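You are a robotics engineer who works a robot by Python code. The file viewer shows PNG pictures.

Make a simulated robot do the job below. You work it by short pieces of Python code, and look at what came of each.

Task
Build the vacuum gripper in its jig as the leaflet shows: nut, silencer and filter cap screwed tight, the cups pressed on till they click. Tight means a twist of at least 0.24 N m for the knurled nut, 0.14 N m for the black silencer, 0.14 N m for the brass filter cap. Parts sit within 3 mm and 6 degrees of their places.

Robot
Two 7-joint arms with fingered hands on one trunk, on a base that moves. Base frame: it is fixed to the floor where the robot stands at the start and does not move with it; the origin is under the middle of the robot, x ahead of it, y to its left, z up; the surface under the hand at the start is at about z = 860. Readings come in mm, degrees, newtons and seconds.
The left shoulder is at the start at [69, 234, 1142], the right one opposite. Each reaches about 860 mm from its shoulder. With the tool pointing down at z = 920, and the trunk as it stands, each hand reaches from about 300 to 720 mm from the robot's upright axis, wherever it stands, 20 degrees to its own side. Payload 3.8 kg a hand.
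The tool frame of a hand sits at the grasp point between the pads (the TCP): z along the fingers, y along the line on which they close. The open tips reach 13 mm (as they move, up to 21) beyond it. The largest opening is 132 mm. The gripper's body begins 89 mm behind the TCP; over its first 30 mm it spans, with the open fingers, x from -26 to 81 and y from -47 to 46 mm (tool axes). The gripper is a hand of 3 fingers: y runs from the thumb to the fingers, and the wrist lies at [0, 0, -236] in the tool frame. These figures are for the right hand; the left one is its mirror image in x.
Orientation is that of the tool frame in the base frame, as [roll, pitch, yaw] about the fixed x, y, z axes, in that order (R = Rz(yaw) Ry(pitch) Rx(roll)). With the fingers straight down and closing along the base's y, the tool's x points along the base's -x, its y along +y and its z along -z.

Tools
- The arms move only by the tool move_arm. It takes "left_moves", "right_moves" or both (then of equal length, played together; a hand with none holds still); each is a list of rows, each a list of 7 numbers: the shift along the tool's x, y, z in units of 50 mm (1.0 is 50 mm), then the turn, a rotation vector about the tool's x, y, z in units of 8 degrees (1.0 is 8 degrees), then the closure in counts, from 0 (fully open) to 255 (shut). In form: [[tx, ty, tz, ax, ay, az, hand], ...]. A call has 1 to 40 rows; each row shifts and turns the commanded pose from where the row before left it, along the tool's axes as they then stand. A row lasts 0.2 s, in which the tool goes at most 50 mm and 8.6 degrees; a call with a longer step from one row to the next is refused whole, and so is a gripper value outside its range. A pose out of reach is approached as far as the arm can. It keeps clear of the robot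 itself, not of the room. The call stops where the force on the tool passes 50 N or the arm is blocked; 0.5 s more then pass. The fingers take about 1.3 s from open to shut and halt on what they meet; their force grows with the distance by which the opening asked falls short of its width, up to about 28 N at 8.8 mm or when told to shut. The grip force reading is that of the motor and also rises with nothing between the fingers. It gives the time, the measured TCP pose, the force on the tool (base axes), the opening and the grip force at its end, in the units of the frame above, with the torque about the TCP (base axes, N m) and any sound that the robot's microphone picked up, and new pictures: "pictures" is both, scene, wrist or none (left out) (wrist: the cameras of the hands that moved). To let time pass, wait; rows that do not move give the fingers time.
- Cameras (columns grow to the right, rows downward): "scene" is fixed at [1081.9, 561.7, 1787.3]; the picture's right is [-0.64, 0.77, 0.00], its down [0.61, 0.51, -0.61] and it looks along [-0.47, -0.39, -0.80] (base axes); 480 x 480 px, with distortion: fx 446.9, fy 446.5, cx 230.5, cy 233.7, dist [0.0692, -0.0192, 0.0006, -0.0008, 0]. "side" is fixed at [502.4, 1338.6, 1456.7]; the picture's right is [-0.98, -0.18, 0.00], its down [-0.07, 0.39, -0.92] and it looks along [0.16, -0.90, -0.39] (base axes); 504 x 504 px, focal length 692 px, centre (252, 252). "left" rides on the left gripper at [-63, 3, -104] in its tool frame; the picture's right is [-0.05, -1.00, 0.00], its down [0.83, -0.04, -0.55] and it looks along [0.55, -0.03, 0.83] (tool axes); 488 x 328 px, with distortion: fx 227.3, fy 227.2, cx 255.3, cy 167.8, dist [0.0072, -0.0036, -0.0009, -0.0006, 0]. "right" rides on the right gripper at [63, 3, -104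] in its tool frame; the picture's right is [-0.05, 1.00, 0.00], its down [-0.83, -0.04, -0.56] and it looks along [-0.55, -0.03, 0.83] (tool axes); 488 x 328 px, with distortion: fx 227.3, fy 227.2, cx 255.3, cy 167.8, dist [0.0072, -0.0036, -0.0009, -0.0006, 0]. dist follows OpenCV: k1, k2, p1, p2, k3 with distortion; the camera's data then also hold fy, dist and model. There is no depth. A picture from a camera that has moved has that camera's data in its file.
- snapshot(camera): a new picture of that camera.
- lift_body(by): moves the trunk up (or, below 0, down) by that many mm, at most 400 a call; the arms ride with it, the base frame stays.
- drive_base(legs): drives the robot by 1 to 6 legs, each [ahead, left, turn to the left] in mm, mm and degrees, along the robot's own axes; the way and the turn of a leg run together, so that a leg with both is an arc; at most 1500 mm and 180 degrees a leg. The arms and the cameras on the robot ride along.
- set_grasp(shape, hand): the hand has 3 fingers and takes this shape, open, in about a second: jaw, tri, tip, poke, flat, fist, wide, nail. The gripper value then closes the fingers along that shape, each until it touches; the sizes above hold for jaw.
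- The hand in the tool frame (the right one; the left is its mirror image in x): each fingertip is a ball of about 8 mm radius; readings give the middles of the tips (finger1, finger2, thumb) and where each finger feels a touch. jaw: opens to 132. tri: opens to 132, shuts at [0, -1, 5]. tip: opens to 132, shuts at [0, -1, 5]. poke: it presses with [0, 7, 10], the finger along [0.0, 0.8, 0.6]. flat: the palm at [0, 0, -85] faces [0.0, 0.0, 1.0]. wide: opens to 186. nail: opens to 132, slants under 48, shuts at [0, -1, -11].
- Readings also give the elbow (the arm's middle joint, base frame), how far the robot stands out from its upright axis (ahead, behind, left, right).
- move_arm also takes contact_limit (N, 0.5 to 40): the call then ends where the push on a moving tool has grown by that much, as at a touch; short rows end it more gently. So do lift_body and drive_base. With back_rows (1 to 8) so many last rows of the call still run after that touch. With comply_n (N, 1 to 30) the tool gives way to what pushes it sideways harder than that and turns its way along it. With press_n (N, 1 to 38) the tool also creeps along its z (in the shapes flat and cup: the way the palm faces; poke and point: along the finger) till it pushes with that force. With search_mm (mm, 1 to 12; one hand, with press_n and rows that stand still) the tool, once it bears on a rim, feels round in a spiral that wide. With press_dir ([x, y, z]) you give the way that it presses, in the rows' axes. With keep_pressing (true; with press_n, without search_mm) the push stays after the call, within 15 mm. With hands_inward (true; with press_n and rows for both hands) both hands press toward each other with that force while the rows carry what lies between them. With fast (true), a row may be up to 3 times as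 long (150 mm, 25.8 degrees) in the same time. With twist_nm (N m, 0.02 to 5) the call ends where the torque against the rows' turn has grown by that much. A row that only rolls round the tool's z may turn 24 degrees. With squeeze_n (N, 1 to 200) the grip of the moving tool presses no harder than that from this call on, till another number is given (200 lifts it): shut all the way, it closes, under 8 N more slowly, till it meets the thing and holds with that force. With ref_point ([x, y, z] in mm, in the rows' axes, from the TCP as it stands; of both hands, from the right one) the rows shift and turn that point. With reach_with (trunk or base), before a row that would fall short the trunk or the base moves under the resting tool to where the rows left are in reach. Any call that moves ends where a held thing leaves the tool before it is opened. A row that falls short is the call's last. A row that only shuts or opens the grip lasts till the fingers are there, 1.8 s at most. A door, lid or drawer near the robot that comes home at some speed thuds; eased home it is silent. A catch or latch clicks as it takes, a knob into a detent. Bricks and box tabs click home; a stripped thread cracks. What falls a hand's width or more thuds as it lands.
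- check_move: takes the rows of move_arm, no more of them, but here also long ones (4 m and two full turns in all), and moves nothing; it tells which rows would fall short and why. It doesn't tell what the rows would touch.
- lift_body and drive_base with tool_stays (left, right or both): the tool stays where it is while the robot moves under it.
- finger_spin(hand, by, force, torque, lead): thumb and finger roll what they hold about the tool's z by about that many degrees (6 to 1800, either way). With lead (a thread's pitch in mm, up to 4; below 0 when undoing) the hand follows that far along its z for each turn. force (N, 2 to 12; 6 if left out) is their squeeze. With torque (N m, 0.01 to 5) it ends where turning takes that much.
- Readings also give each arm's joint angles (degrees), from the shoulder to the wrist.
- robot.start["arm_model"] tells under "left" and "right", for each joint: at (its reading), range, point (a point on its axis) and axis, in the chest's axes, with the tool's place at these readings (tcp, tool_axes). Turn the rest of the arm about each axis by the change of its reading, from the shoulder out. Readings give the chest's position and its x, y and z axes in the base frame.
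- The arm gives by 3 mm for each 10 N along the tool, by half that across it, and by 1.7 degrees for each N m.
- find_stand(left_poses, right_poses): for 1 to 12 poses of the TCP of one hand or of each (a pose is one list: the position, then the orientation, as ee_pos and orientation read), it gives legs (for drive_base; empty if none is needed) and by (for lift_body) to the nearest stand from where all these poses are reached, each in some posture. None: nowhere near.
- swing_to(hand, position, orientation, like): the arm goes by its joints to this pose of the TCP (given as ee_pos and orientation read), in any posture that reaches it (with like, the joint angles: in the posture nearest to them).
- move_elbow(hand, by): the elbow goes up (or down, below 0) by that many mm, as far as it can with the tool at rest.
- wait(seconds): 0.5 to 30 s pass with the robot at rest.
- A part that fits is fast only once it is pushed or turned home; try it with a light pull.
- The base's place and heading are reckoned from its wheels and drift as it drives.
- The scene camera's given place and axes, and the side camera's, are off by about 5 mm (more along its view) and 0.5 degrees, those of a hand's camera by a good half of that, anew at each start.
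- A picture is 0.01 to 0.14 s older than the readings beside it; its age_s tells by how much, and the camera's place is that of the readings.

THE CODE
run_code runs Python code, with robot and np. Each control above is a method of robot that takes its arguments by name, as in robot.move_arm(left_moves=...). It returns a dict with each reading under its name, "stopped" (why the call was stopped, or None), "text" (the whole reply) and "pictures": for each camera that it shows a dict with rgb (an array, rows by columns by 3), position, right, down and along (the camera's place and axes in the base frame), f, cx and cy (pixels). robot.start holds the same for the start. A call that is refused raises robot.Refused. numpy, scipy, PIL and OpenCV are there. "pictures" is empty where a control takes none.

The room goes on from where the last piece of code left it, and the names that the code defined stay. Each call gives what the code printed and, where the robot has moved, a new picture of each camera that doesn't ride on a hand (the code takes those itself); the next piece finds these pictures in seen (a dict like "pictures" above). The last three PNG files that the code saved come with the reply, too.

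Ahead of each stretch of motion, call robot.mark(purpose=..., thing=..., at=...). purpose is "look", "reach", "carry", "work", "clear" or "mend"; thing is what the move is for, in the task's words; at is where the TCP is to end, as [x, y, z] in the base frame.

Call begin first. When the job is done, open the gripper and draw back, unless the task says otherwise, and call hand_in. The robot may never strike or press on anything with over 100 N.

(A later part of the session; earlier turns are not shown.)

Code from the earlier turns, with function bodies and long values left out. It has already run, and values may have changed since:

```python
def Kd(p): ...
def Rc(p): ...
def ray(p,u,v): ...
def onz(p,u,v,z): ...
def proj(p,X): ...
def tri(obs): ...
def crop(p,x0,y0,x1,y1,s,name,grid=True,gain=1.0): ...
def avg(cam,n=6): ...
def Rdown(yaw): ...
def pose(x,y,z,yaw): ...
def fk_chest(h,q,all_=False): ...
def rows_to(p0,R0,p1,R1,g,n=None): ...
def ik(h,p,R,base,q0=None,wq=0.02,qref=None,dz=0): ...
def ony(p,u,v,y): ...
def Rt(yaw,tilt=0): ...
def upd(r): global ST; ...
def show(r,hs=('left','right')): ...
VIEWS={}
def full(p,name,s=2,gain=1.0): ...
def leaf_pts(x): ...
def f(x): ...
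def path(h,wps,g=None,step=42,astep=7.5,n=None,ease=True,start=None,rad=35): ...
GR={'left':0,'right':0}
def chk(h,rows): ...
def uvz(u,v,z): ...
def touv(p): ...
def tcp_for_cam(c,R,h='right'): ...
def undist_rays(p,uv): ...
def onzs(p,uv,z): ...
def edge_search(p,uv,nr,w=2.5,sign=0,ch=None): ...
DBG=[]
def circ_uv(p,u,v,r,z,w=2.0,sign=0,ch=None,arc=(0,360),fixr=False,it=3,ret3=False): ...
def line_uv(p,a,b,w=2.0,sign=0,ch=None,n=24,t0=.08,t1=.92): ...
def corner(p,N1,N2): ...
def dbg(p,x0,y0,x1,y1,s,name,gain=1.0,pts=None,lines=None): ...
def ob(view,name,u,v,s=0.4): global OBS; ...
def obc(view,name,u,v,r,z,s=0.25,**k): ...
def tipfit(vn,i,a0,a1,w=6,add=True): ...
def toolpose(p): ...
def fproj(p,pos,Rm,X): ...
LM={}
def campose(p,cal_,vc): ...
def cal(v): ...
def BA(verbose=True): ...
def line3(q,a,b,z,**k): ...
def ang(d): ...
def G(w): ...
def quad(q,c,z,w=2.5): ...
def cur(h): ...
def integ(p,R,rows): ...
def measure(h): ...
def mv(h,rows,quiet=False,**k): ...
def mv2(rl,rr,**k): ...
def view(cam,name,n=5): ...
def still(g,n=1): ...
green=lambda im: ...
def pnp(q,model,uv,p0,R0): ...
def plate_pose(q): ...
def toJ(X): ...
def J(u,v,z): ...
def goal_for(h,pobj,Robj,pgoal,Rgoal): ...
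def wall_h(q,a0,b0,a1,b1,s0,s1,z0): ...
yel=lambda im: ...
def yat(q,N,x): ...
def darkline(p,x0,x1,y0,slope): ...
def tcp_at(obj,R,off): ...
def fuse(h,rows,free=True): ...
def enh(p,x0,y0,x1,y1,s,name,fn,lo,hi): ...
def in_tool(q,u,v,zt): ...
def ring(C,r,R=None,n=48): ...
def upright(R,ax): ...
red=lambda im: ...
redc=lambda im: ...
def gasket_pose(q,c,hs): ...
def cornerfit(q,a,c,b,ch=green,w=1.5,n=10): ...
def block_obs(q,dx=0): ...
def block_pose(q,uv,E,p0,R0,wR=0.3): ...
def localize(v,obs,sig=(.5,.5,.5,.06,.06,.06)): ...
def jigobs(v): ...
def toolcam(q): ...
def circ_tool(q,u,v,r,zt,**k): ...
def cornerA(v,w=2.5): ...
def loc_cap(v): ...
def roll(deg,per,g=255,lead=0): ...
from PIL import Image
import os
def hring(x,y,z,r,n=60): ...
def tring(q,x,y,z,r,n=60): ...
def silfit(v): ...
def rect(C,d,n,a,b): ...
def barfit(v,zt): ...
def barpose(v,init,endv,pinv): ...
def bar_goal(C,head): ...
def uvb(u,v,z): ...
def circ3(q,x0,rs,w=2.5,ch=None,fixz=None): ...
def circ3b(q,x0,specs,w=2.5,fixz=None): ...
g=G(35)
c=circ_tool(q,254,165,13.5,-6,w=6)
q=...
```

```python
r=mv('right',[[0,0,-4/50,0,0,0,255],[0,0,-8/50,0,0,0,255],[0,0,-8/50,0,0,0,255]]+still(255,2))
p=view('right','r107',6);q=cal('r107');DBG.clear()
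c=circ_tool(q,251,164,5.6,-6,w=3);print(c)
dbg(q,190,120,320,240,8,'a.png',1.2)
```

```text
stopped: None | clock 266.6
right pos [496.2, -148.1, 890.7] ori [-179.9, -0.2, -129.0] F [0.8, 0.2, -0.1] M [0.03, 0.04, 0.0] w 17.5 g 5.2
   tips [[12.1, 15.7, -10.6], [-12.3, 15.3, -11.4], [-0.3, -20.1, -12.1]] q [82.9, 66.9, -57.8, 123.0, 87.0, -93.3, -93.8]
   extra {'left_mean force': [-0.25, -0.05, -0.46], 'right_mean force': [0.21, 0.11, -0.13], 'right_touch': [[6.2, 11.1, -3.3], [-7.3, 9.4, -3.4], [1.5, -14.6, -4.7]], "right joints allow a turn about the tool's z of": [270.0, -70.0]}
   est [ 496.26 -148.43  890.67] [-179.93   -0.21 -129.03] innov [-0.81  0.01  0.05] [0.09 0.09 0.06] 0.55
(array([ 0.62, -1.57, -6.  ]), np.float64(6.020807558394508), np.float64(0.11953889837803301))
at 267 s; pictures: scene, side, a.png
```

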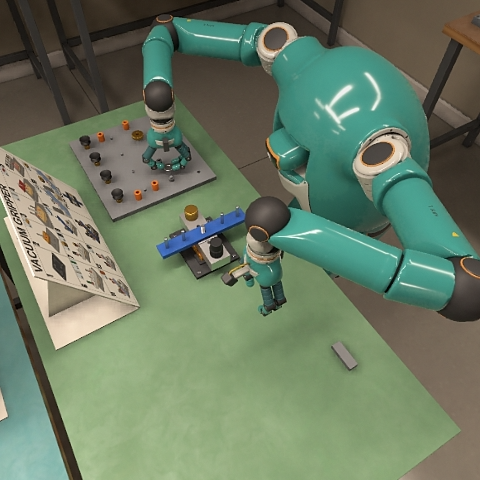

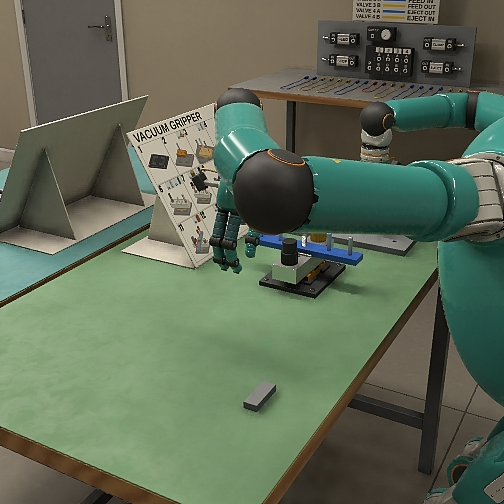

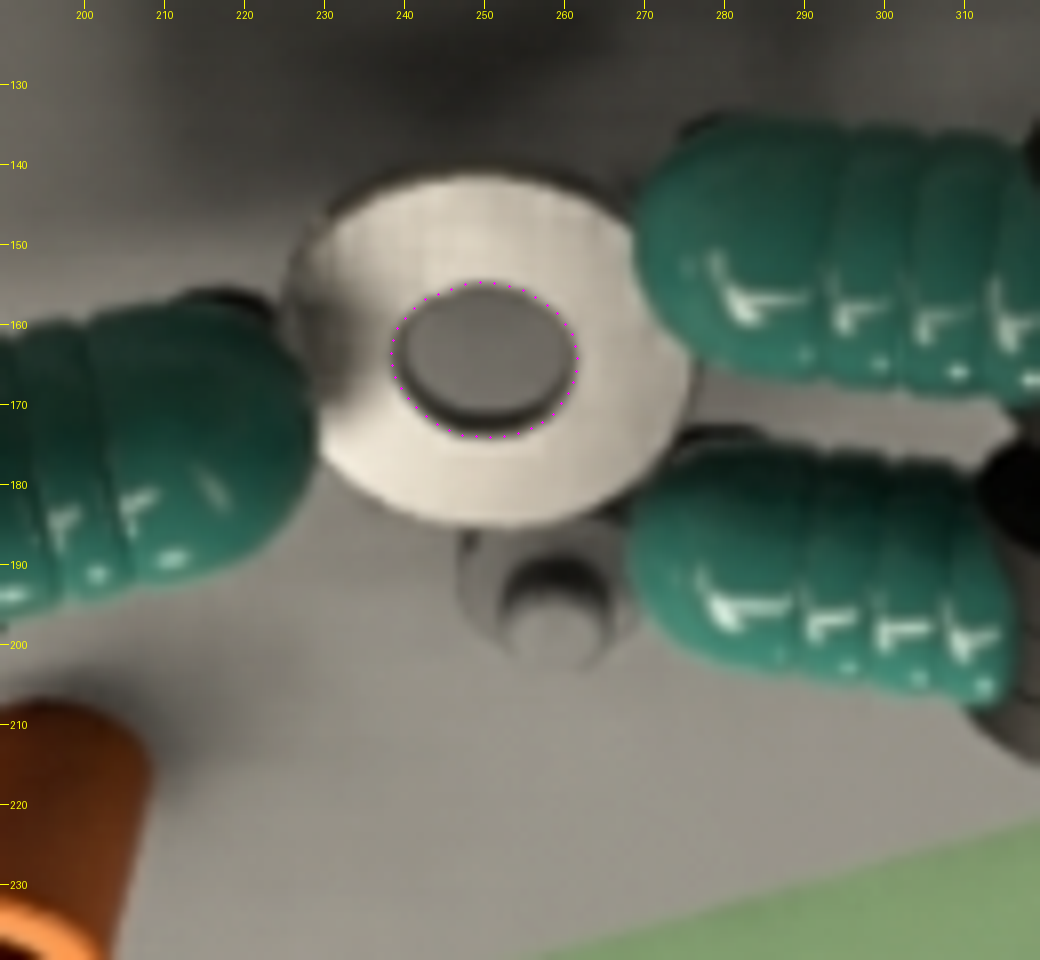

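```python
p0,R0=cur('right');Rg=Rdown(206.5);offw=np.array([0.5,-1.57,0])
T=np.array([619.6,93.0,0])-Rg.apply(offw);T[2]=955
robot.mark(purpose='carry',thing='washer',at=[T[0],T[1],930])
rw=path('right',[(p0+[0,0,40],R0),([p0[0]+35,p0[1]+70,985],Rdown(222)),([T[0],T[1],985],Rg),(T,Rg)],rad=25,step=22)
if chk('right',rw):
    r=mv('right',rw)
    p=view('right','r108',6);q=cal('r108');DBG.clear()
    c=circ_tool(q,250,164,6,-6,w=3);print(c)
    dbg(q,0,0,488,328,3,'a.png',1.0,pts=[proj(q,LM[k])[0] for k in ('jA','jB','jC','jD','Pst')])
    dbg(q,210,115,290,195,12,'b.png',1.0,lines=[proj(q,hring(619.6,93,951.7,4.5)),proj(q,hring(619.6,93,929.5,5.9))])
```

```text
18 rows: every row is in reach
right fingertips at the last pose, as now bent (base frame): [[602.0, 103.0, 966.0], [624.0, 113.0, 966.0], [629.0, 76.0, 967.0]]
stopped: None | clock 270.5
right pos [619.8, 95.2, 954.6] ori [179.9, 0.3, -153.5] F [0.7, 0.5, -0.1] M [0.03, 0.01, -0.03] w 17.5 g 4.8
   tips [[12.1, 15.7, -10.6], [-12.3, 15.3, -11.4], [-0.3, -20.1, -12.1]] q [110.5, 23.8, -67.5, 92.0, 92.2, -96.2, -51.5]
   extra {'right_touch': [[7.5, 10.8, -3.3], [-7.1, 10.1, -3.0], [1.0, -14.3, -4.1]], "right joints allow a turn about the tool's z of": [220.0, -120.0]}
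   est [619.81  95.14 954.15] [ 179.9     0.26 -153.47] innov [ 0.52  0.57 -0.94] [ 0.23 -0.2   0.03] 0.9
(array([ 0.56, -1.55, -6.  ]), np.float64(5.963697564905516), np.float64(0.1998616821902211))
at 270 s; pictures: scene, side, a.png, b.png
```

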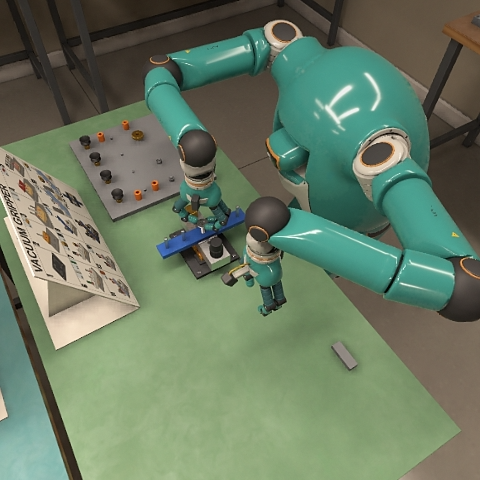

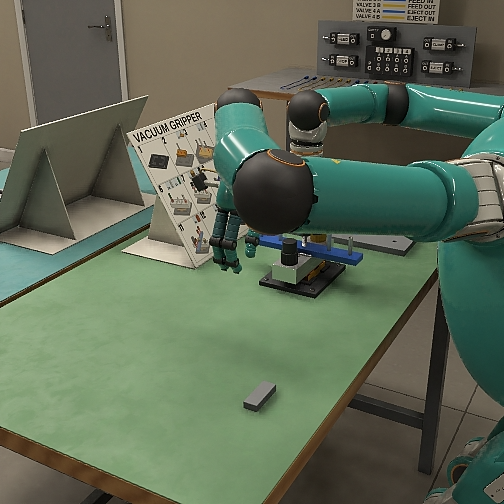

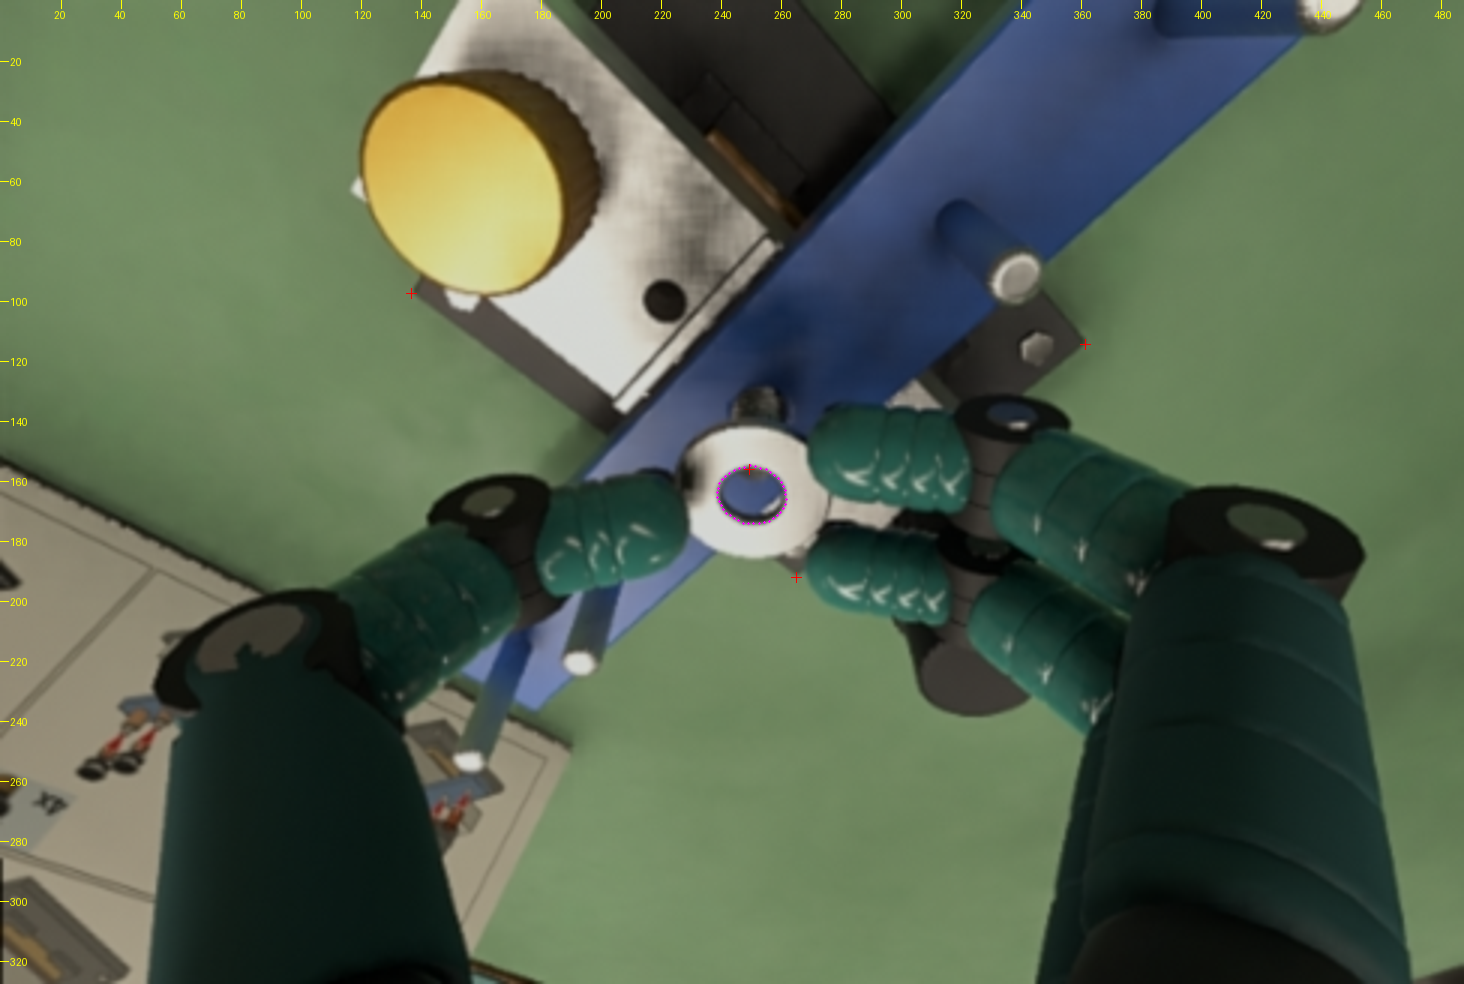

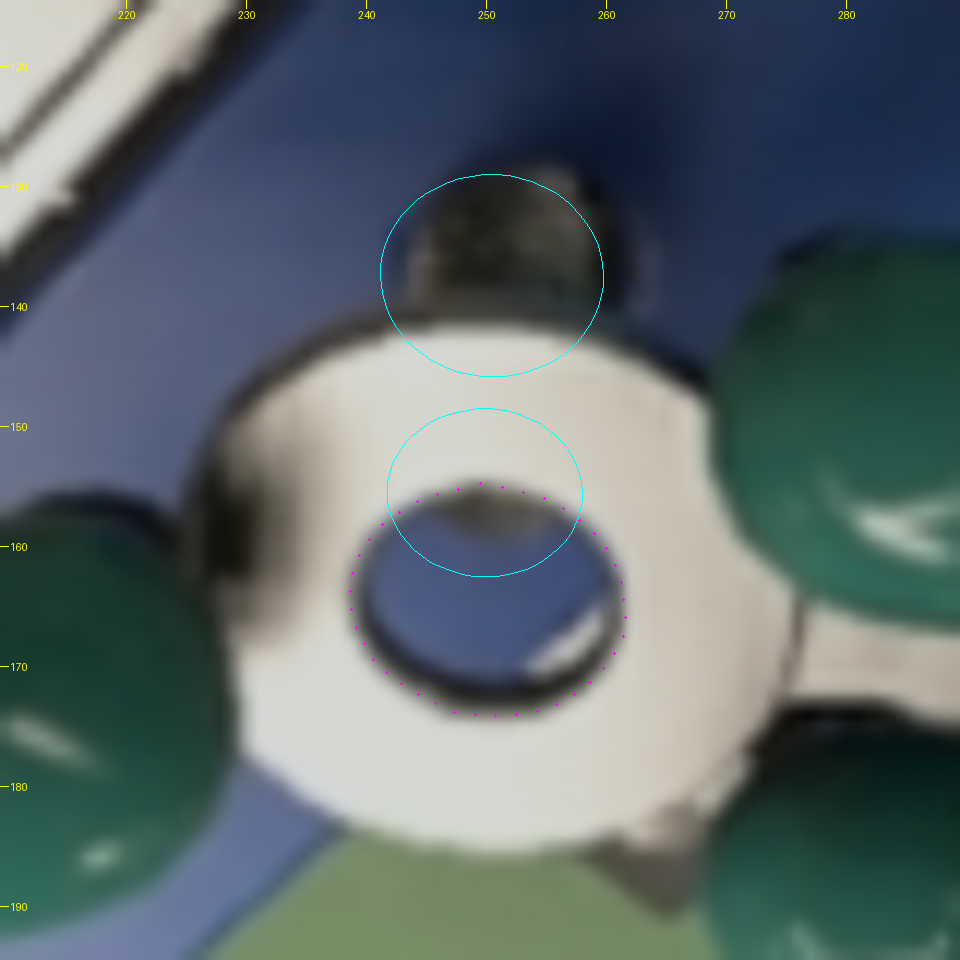

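```python
q=cal('r108');DBG.clear()
pu={}
for k,(u,v) in dict(p2=(337.7,92),p3=(193,220.5),p4=(156,253.5)).items():
    c=circ_uv(q,u,v,3.2,964,w=2);pu[k]=c[0];print(k,c)
jA=corner(q,line_uv(q,(139,100),(200,142),w=2),line_uv(q,(137,97),(141,92),w=2,n=8))
jB=corner(q,line_uv(q,(361.5,114),(347,97),w=2),line_uv(q,(361.5,114),(340,132),w=2))
print(jA,proj(q,LM['jA']),jB,proj(q,LM['jB']))
for z in (960,962,964,966):
    P={k:onz(q,*pu[k],z) for k in pu};m=(P['p2']+P['p3'])/2
    print(z,np.linalg.norm(P['p2']-P['p3']).round(2),np.linalg.norm(P['p4']-P['p3']).round(2),m.round(2),np.degrees(np.arctan2(*(P['p3']-P['p2'])[[1,0]])).round(2))
print([np.linalg.norm(LM[a]-LM[b]).round(2) for a,b in (('p1','p2'),('p2','p3'),('p3','p4'))],(LM['p2']+LM['p3'])/2,LM['bh'])
T_,R=q['tp'];print('washer',T_+R.apply([.56,-1.55,-6]))
dbg(q,130,70,380,270,5,'a.png',1.3)
```

```text
p2 (array([338.64,  92.85]), np.float64(3.3008972801532783), np.float64(0.15975993360587623))
p3 (array([192.77, 220.63]), np.float64(3.0181519648592694), np.float64(0.2002412020226648))
p4 (array([155.77, 253.53]), np.float64(3.2399013517160538), np.float64(0.1813325488673867))
[136.7   97.12] [[227.8  -45.13]] [362.07 113.52] [[361.22 114.38]]
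960 108.93 45.44 [621.66  95.48 960.  ] -19.63
962 106.75 44.53 [620.41  94.95 962.  ] -19.63
964 104.56 43.62 [619.17  94.42 964.  ] -19.63
966 102.37 42.7 [617.92  93.89 966.  ] -19.63
[np.float64(43.09), np.float64(103.4), np.float64(42.96)] [670.34 312.35 907.35] [670.05 312.43 872.45]
washer [619.98  93.48 960.14]
at 270 s; pictures: a.png
```

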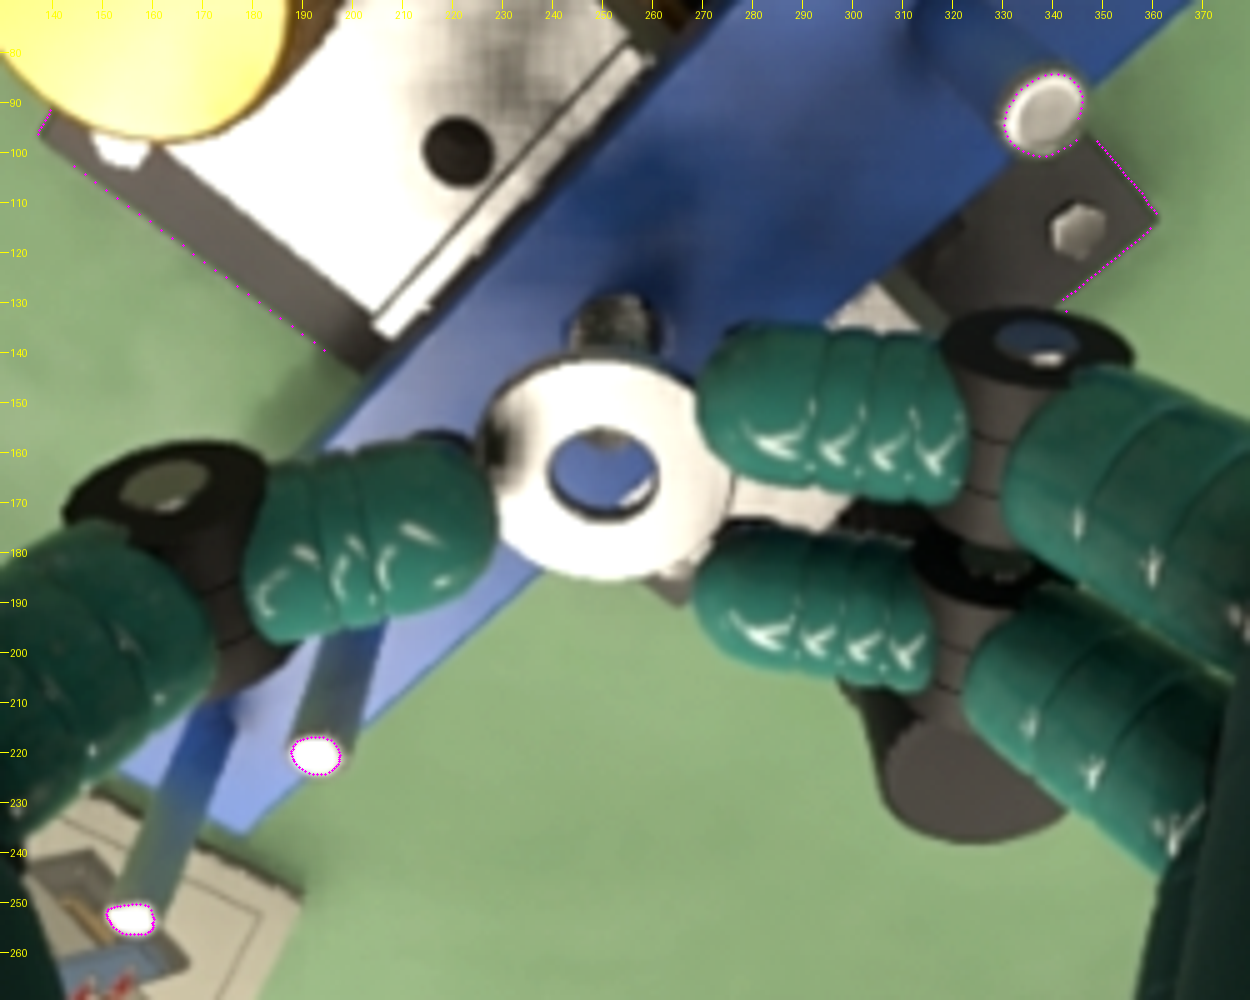

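```python
r=mv('right',[[1.5/50,0.8/50,2.0/50,0,0,0,255],[0,0,2.0/50,0,0,0,255]])
p=view('right','r109',6);q=cal('r109');DBG.clear()
dbg(q,210,115,290,195,12,'b.png',1.3,lines=[proj(q,hring(618.5,93.5,951.7,4.5)),proj(q,hring(618.5,93.5,929.5,5))])
```

```text
stopped: None | clock 271.2
right pos [617.6, 93.9, 951.1] ori [179.9, 0.3, -153.5] F [-0.3, 0.5, -0.2] M [-0.01, 0.0, -0.01] w 17.1 g 4.7
   tips [[11.7, 16.5, -9.6], [-12.3, 15.3, -11.4], [-0.3, -20.1, -12.1]] q [110.0, 23.9, -67.7, 92.6, 91.8, -95.9, -51.2]
   extra {'right_touch': [[6.9, 10.8, -3.3], [-7.4, 9.3, -2.6], [0.9, -15.0, -3.7]], "right joints allow a turn about the tool's z of": [220.0, -120.0]}
   est [617.68  94.96 950.1 ] [ 179.9     0.24 -153.46] innov [-0.81 -0.44 -0.07] [-0.02  0.03  0.02] 0.55
at 271 s; pictures: scene, side, b.png
```

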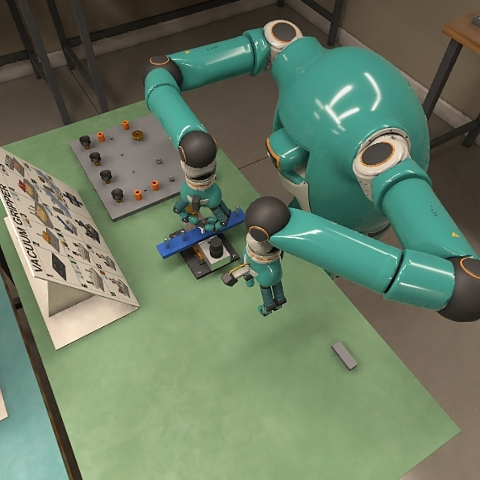

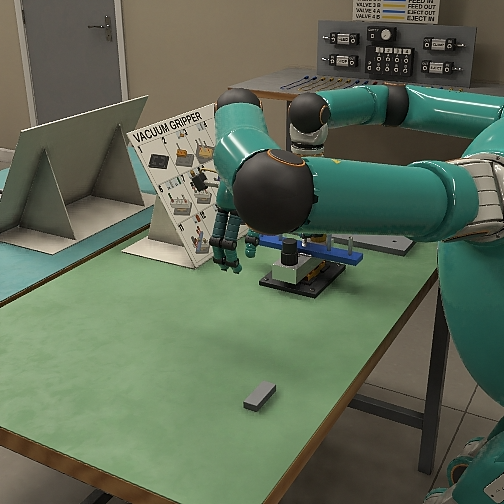

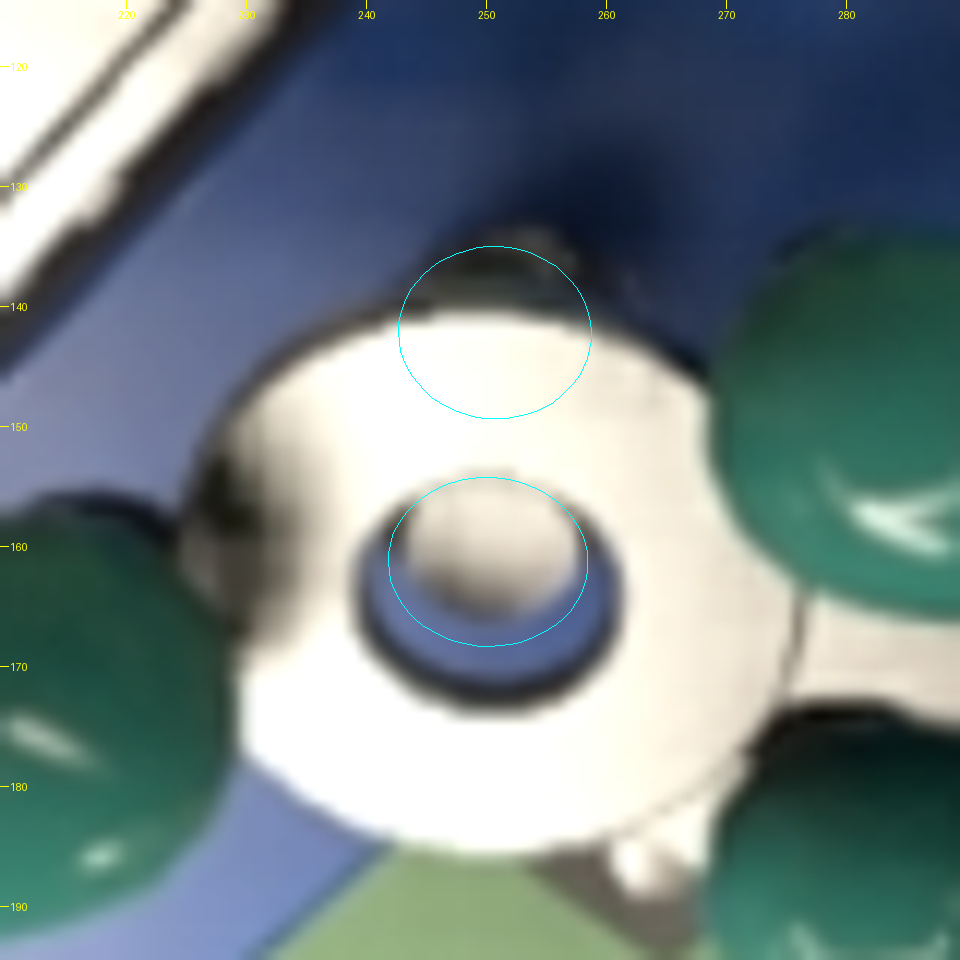

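```python
r=mv('right',[[0,0,1.6/50,0,0,0,255]]*4,contact_limit=2)
p=view('right','r110',6);q=cal('r110');DBG.clear()
dbg(q,210,115,290,195,10,'a.png',1.3)
if r['stopped'] is None:
    r=mv('right',[[0,0,3/50,0,0,0,255]]*4+[[0,0,1.5/50,0,0,0,255]]*5,contact_limit=2.5)
    p=view('right','r111',6);q=cal('r111');DBG.clear()
    dbg(q,130,70,380,270,5,'b.png',1.3)
```

```text
stopped: None | clock 272.3
right pos [619.6, 94.8, 945.2] ori [179.9, 0.3, -153.5] F [0.7, -0.6, 0.3] M [0.02, -0.02, 0.0] w 17.1 g 5.3
   tips [[11.7, 16.5, -9.6], [-12.3, 15.3, -11.4], [-0.3, -20.1, -12.1]] q [109.5, 23.9, -68.1, 92.7, 91.2, -95.5, -51.3]
   extra {'right_touch': [[6.2, 11.3, -2.5], [-6.0, 9.6, -3.1], [1.1, -14.8, -4.3]], "right joints allow a turn about the tool's z of": [220.0, -120.0]}
   est [618.46  95.01 944.33] [ 179.86    0.25 -153.46] innov [1.38 0.05 1.14] [ 0.07  0.   -0.01] 0.55
stopped: stopped in row 7 (right hand): the force on the tool changed by as much as was asked; the commanded pose now lies on the row's line, as far along as the tool got | clock 274.3
right pos [617.8, 93.3, 930.3] ori [179.9, 0.3, -153.5] F [0.0, -0.6, 0.1] M [0.0, 0.0, 0.02] w 16.8 g 4.6
   tips [[11.7, 16.5, -9.6], [-12.3, 15.3, -11.4], [-0.3, -20.1, -12.1]] q [108.1, 23.6, -69.0, 92.9, 89.9, -94.5, -51.3]
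   extra {'right_touch': [[6.0, 10.8, -2.7], [-6.9, 10.2, -3.0], [0.8, -14.7, -4.1]], "right joints allow a turn about the tool's z of": [220.0, -120.0], 'stopped in row 7 (right hand)': "the force on the tool changed by as much as was asked; the commanded pose now lies on the row's line, as far along as the tool got"}
   est [618.25  94.46 930.11] [ 179.89    0.21 -153.48] innov [-0.26 -0.63  5.28] [-0.04  0.03 -0.01] 1.0
at 274 s; pictures: scene, side, a.png, b.png
```

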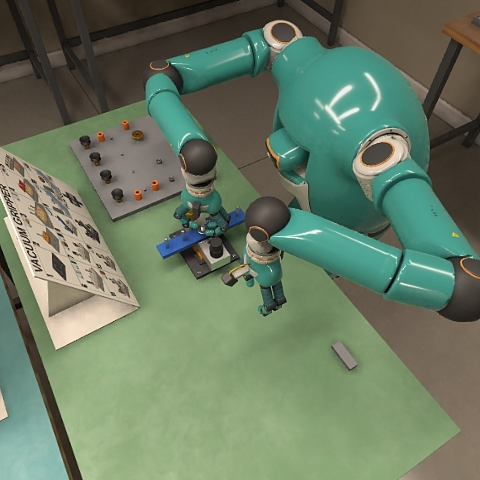

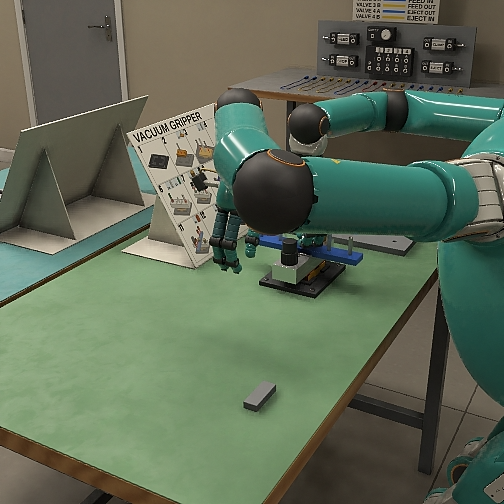

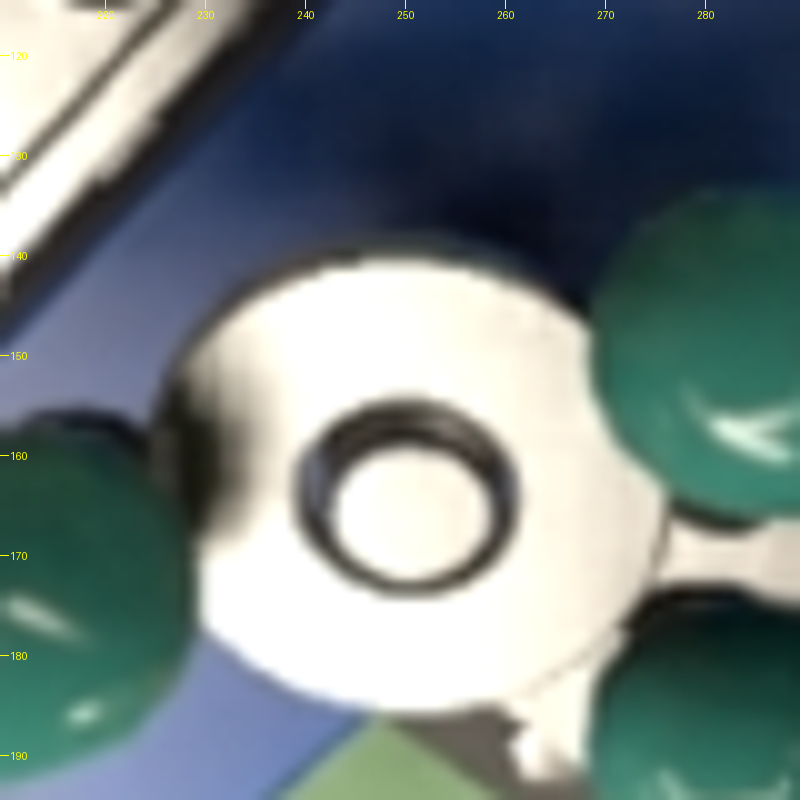

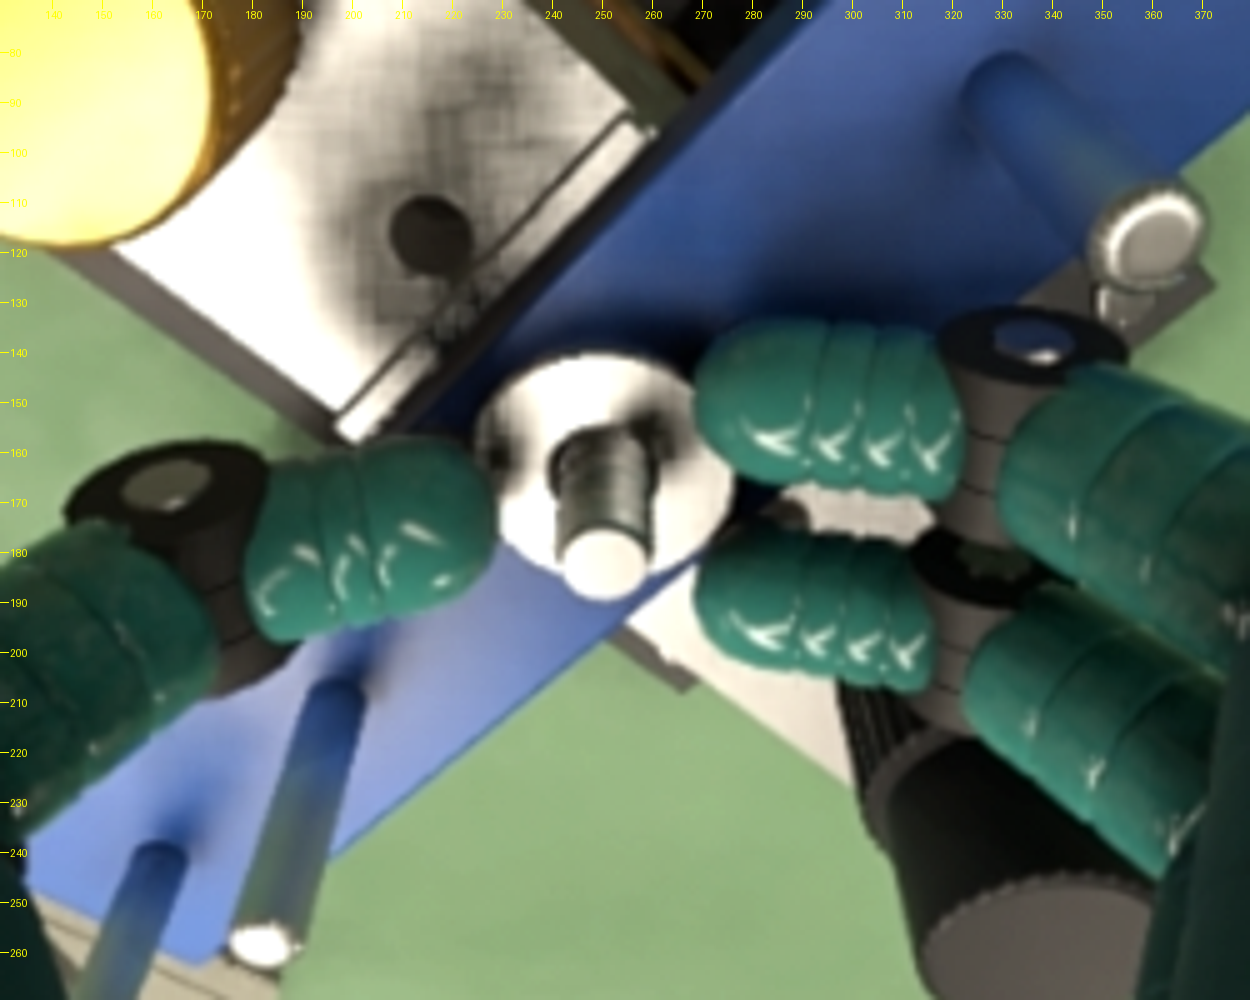

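```python
p0,R0=cur('right')
robot.mark(purpose='clear',thing='washer',at=[p0[0],p0[1],985])
r=mv('right',still(G(30),2),quiet=True)
r=mv('right',path('right',[(p0+[0,0,52],R0)],step=30))
p=view('right','r112',6);q=cal('r112');DBG.clear()
dbg(q,0,0,488,328,3,'a.png',1.2)
ims=[];N=LM['nut']
for v in ('r64','r92','r49','r91'):
    q=cal(v);u,w=proj(q,N)[0].round().astype(int);print(v,u,w)
    if not(10<u<478 and 10<w<318): continue
    u=int(np.clip(u,36,451));w=int(np.clip(w,36,291))
    dbg(q,u-36,w-36,u+36,w+36,7,'t.png',1.5,lines=[proj(q,hring(N[0],N[1],890.8,18)),proj(q,hring(N[0],N[1],880.8,18))]);ims.append(Image.open('t.png').copy())
W=Image.new('RGB',(sum(i.width for i in ims),ims[0].height));x=0
for i in ims: W.paste(i,(x,0));x+=i.width
W.save('b.png');os.remove('t.png')
```

```text
stopped: None | clock 276.8
right pos [618.6, 94.2, 981.5] ori [179.9, 0.2, -153.4] F [0.7, 0.2, 0.3] M [-0.02, -0.01, -0.01] w 29.8 g 0.0
   tips [[12.3, 23.9, -10.9], [-11.2, 22.6, -10.5], [-0.5, -24.6, -12.1]] q [112.3, 24.2, -65.1, 91.6, 94.1, -98.7, -51.5]
   extra {"right joints allow a turn about the tool's z of": [220.0, -120.0]}
   est [618.5   94.69 981.91] [ 179.9     0.25 -153.39] innov [ 0.27  0.26 -0.22] [ 0.01 -0.05  0.1 ] 0.9
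r64 75 185
r92 30 250
r49 429 14
r91 13 263
at 277 s; pictures: scene, side, a.png
```

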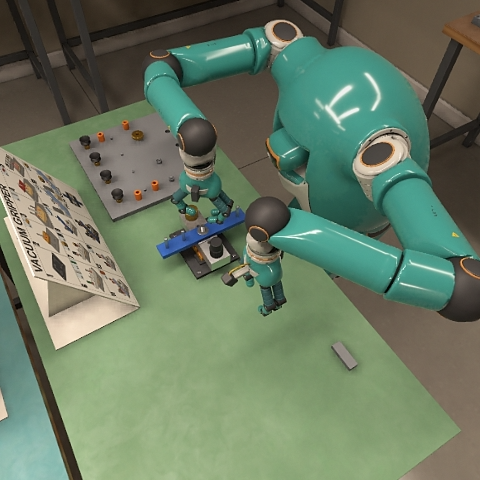

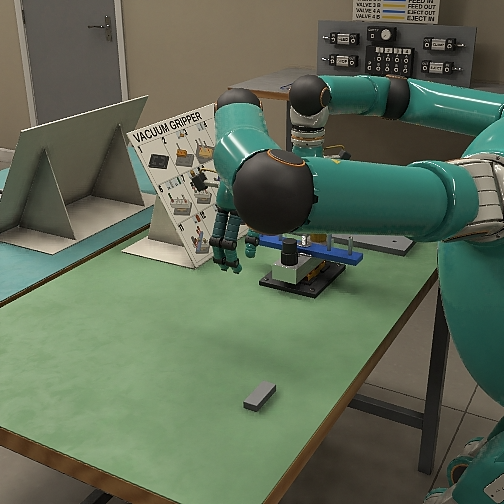

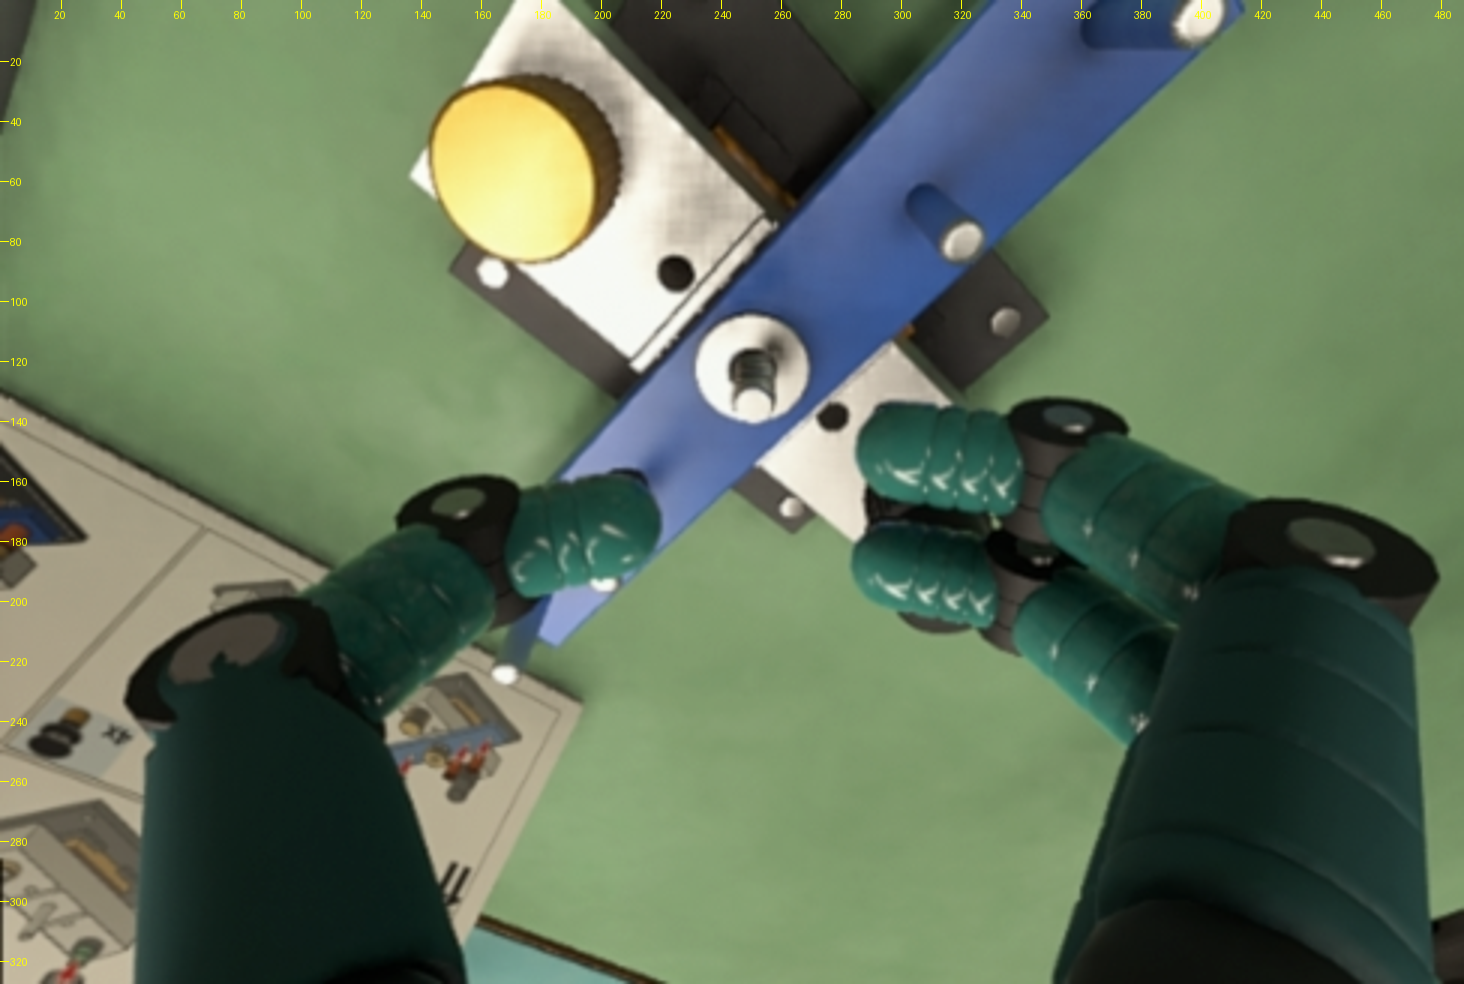

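```python
ims=[];N=LM['nut']
for v in ('r64','r92','r90'):
    q=cal(v);u,w=proj(q,N)[0].round().astype(int)
    u=int(np.clip(u,36,451));w=int(np.clip(w,36,291))
    dbg(q,u-36,w-40,u+36,w+28,7,'t2.png',1.6,lines=[proj(q,hring(N[0],N[1],890.8,18)),proj(q,hring(N[0],N[1],878.8,18))]);ims.append(Image.open('t2.png').copy())
W=Image.new('RGB',(sum(i.width for i in ims),ims[0].height));x=0
for i in ims: W.paste(i,(x,0));x+=i.width
W.save('nut.png')
for v in ('s86','s58'):
    q=cal(v);print(proj(q,N))
crop(VIEWS['c94'],125,122,153,148,30,'nut2.png',gain=1.3)
```

```text
[[387.56 198.43]]
[[387.56 198.43]]
at 277 s; pictures: t2.png, nut.png, nut2.png
```

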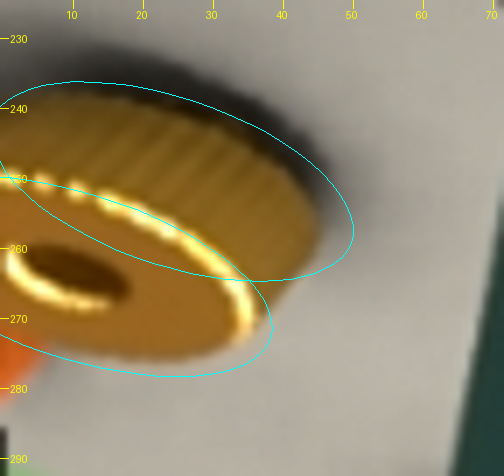

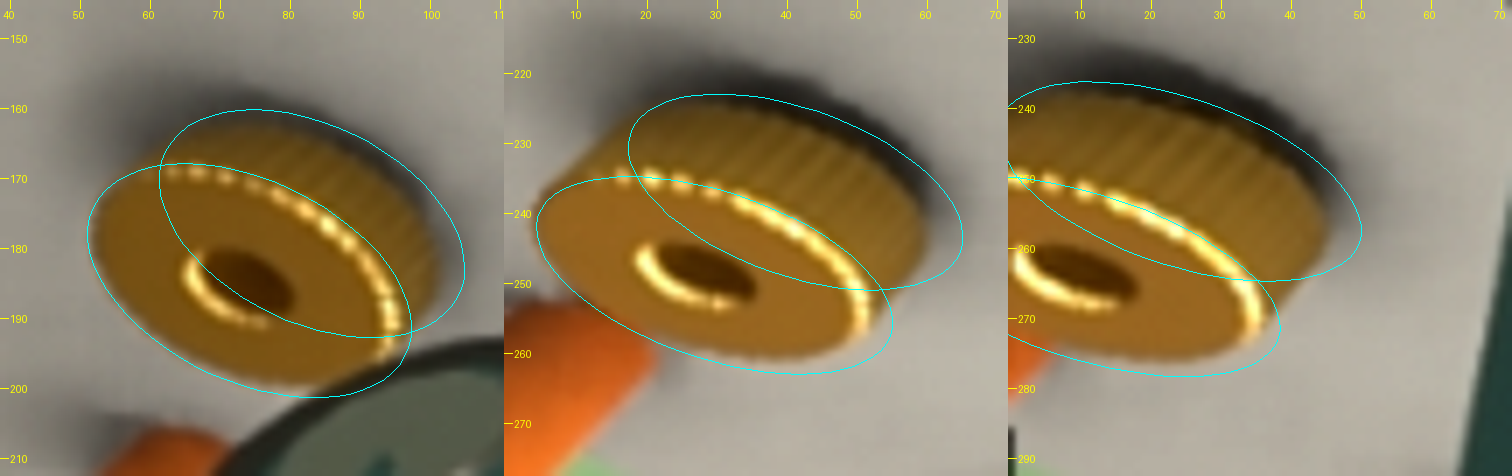

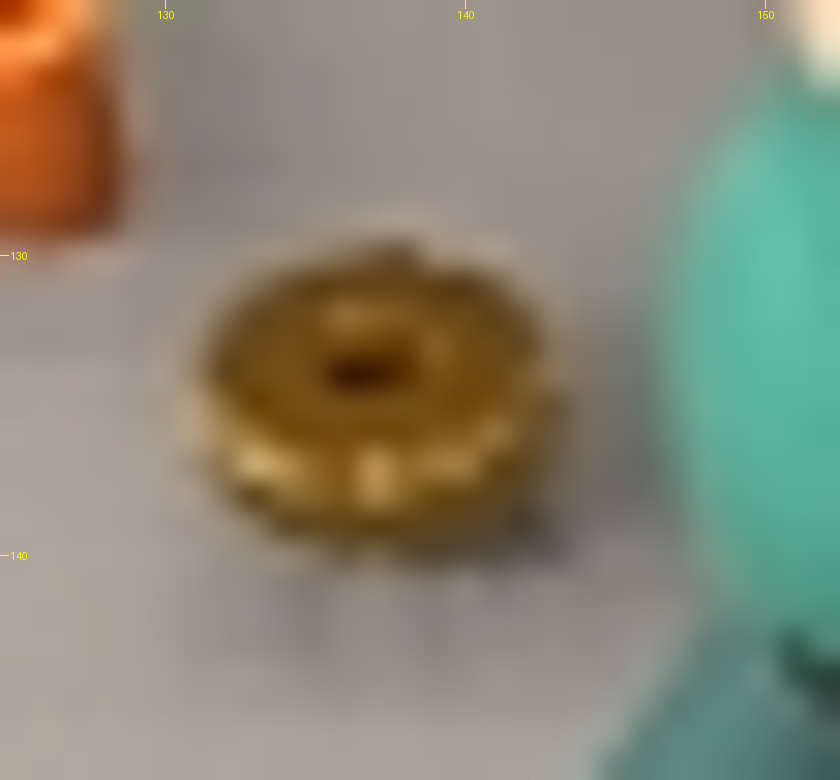

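```python
p0,R0=cur('right');N=LM['nut'];Rn=Rdown(238)
robot.mark(purpose='reach',thing='knurled nut',at=[N[0],N[1],890])
rw=path('right',[(p0+[-12,-40,10],R0),([N[0]+10,N[1]+30,975],Rn),([N[0],N[1],940],Rn)],rad=30,g=G(50))
if chk('right',rw):
    r=mv('right',rw)
    r=upd(robot.set_grasp(shape='tip',hand='right'));GR['right']=0.0
    r=mv('right',path('right',[([N[0],N[1],912],Rn)],g=G(48),n=5))
    p=view('right','r113',6);q=cal('r113');DBG.clear()
    u=proj(q,N)[0];c=circ_uv(q,u[0],u[1],5.5,890.5,w=4,ret3=True);print(c)
    dbg(q,170,70,340,210,7,'a.png',1.2,lines=[proj(q,hring(c[0][0],c[0][1],890.5,17.5)),proj(q,hring(c[0][0],c[0][1],880,17.5))])
```

```text
13 rows: every row is in reach
right fingertips at the last pose, as now bent (base frame): [[427.0, -319.0, 953.0], [441.0, -299.0, 953.0], [475.0, -335.0, 954.0]]
stopped: None | clock 279.9
right pos [455.0, -325.1, 941.5] ori [179.7, -0.2, -122.2] F [0.0, -0.5, -0.4] M [0.0, -0.03, -0.02] w 50.1 g 0.0
   tips [[12.2, 33.0, -7.8], [-12.0, 32.3, -8.6], [-0.1, -34.1, -9.5]] q [77.9, 89.4, -51.7, 109.0, 96.8, -91.2, -134.5]
   extra {"right joints allow a turn about the tool's z of": [300.0, -30.0]}
   est [ 454.68 -324.19  940.99] [ 179.75   -0.28 -122.24] innov [-0.54 -2.87  0.99] [-0.1   0.36 -0.24] 1.0
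stopped: None | clock 282.3
right pos [453.9, -317.6, 912.7] ori [179.9, 0.1, -121.7] F [0.5, 0.9, -0.3] M [0.0, -0.02, -0.01] w 56.7 g 2.8
   tips [[10.8, 33.3, 6.7], [-11.9, 33.5, 5.8], [-0.2, -40.1, 4.8]] q [76.5, 89.2, -54.9, 110.6, 95.0, -86.6, -133.9]
   extra {"right joints allow a turn about the tool's z of": [300.0, -30.0]}
   est [ 454.1  -317.43  913.45] [ 179.9     0.09 -121.63] innov [-1.13  3.88  1.45] [0.13 0.04 0.37] 1.0
(array([ 454.99, -321.51,  890.5 ]), np.float64(5.796714155935934), np.float64(0.06682299408760797))
at 282 s; pictures: scene, side, a.png
```

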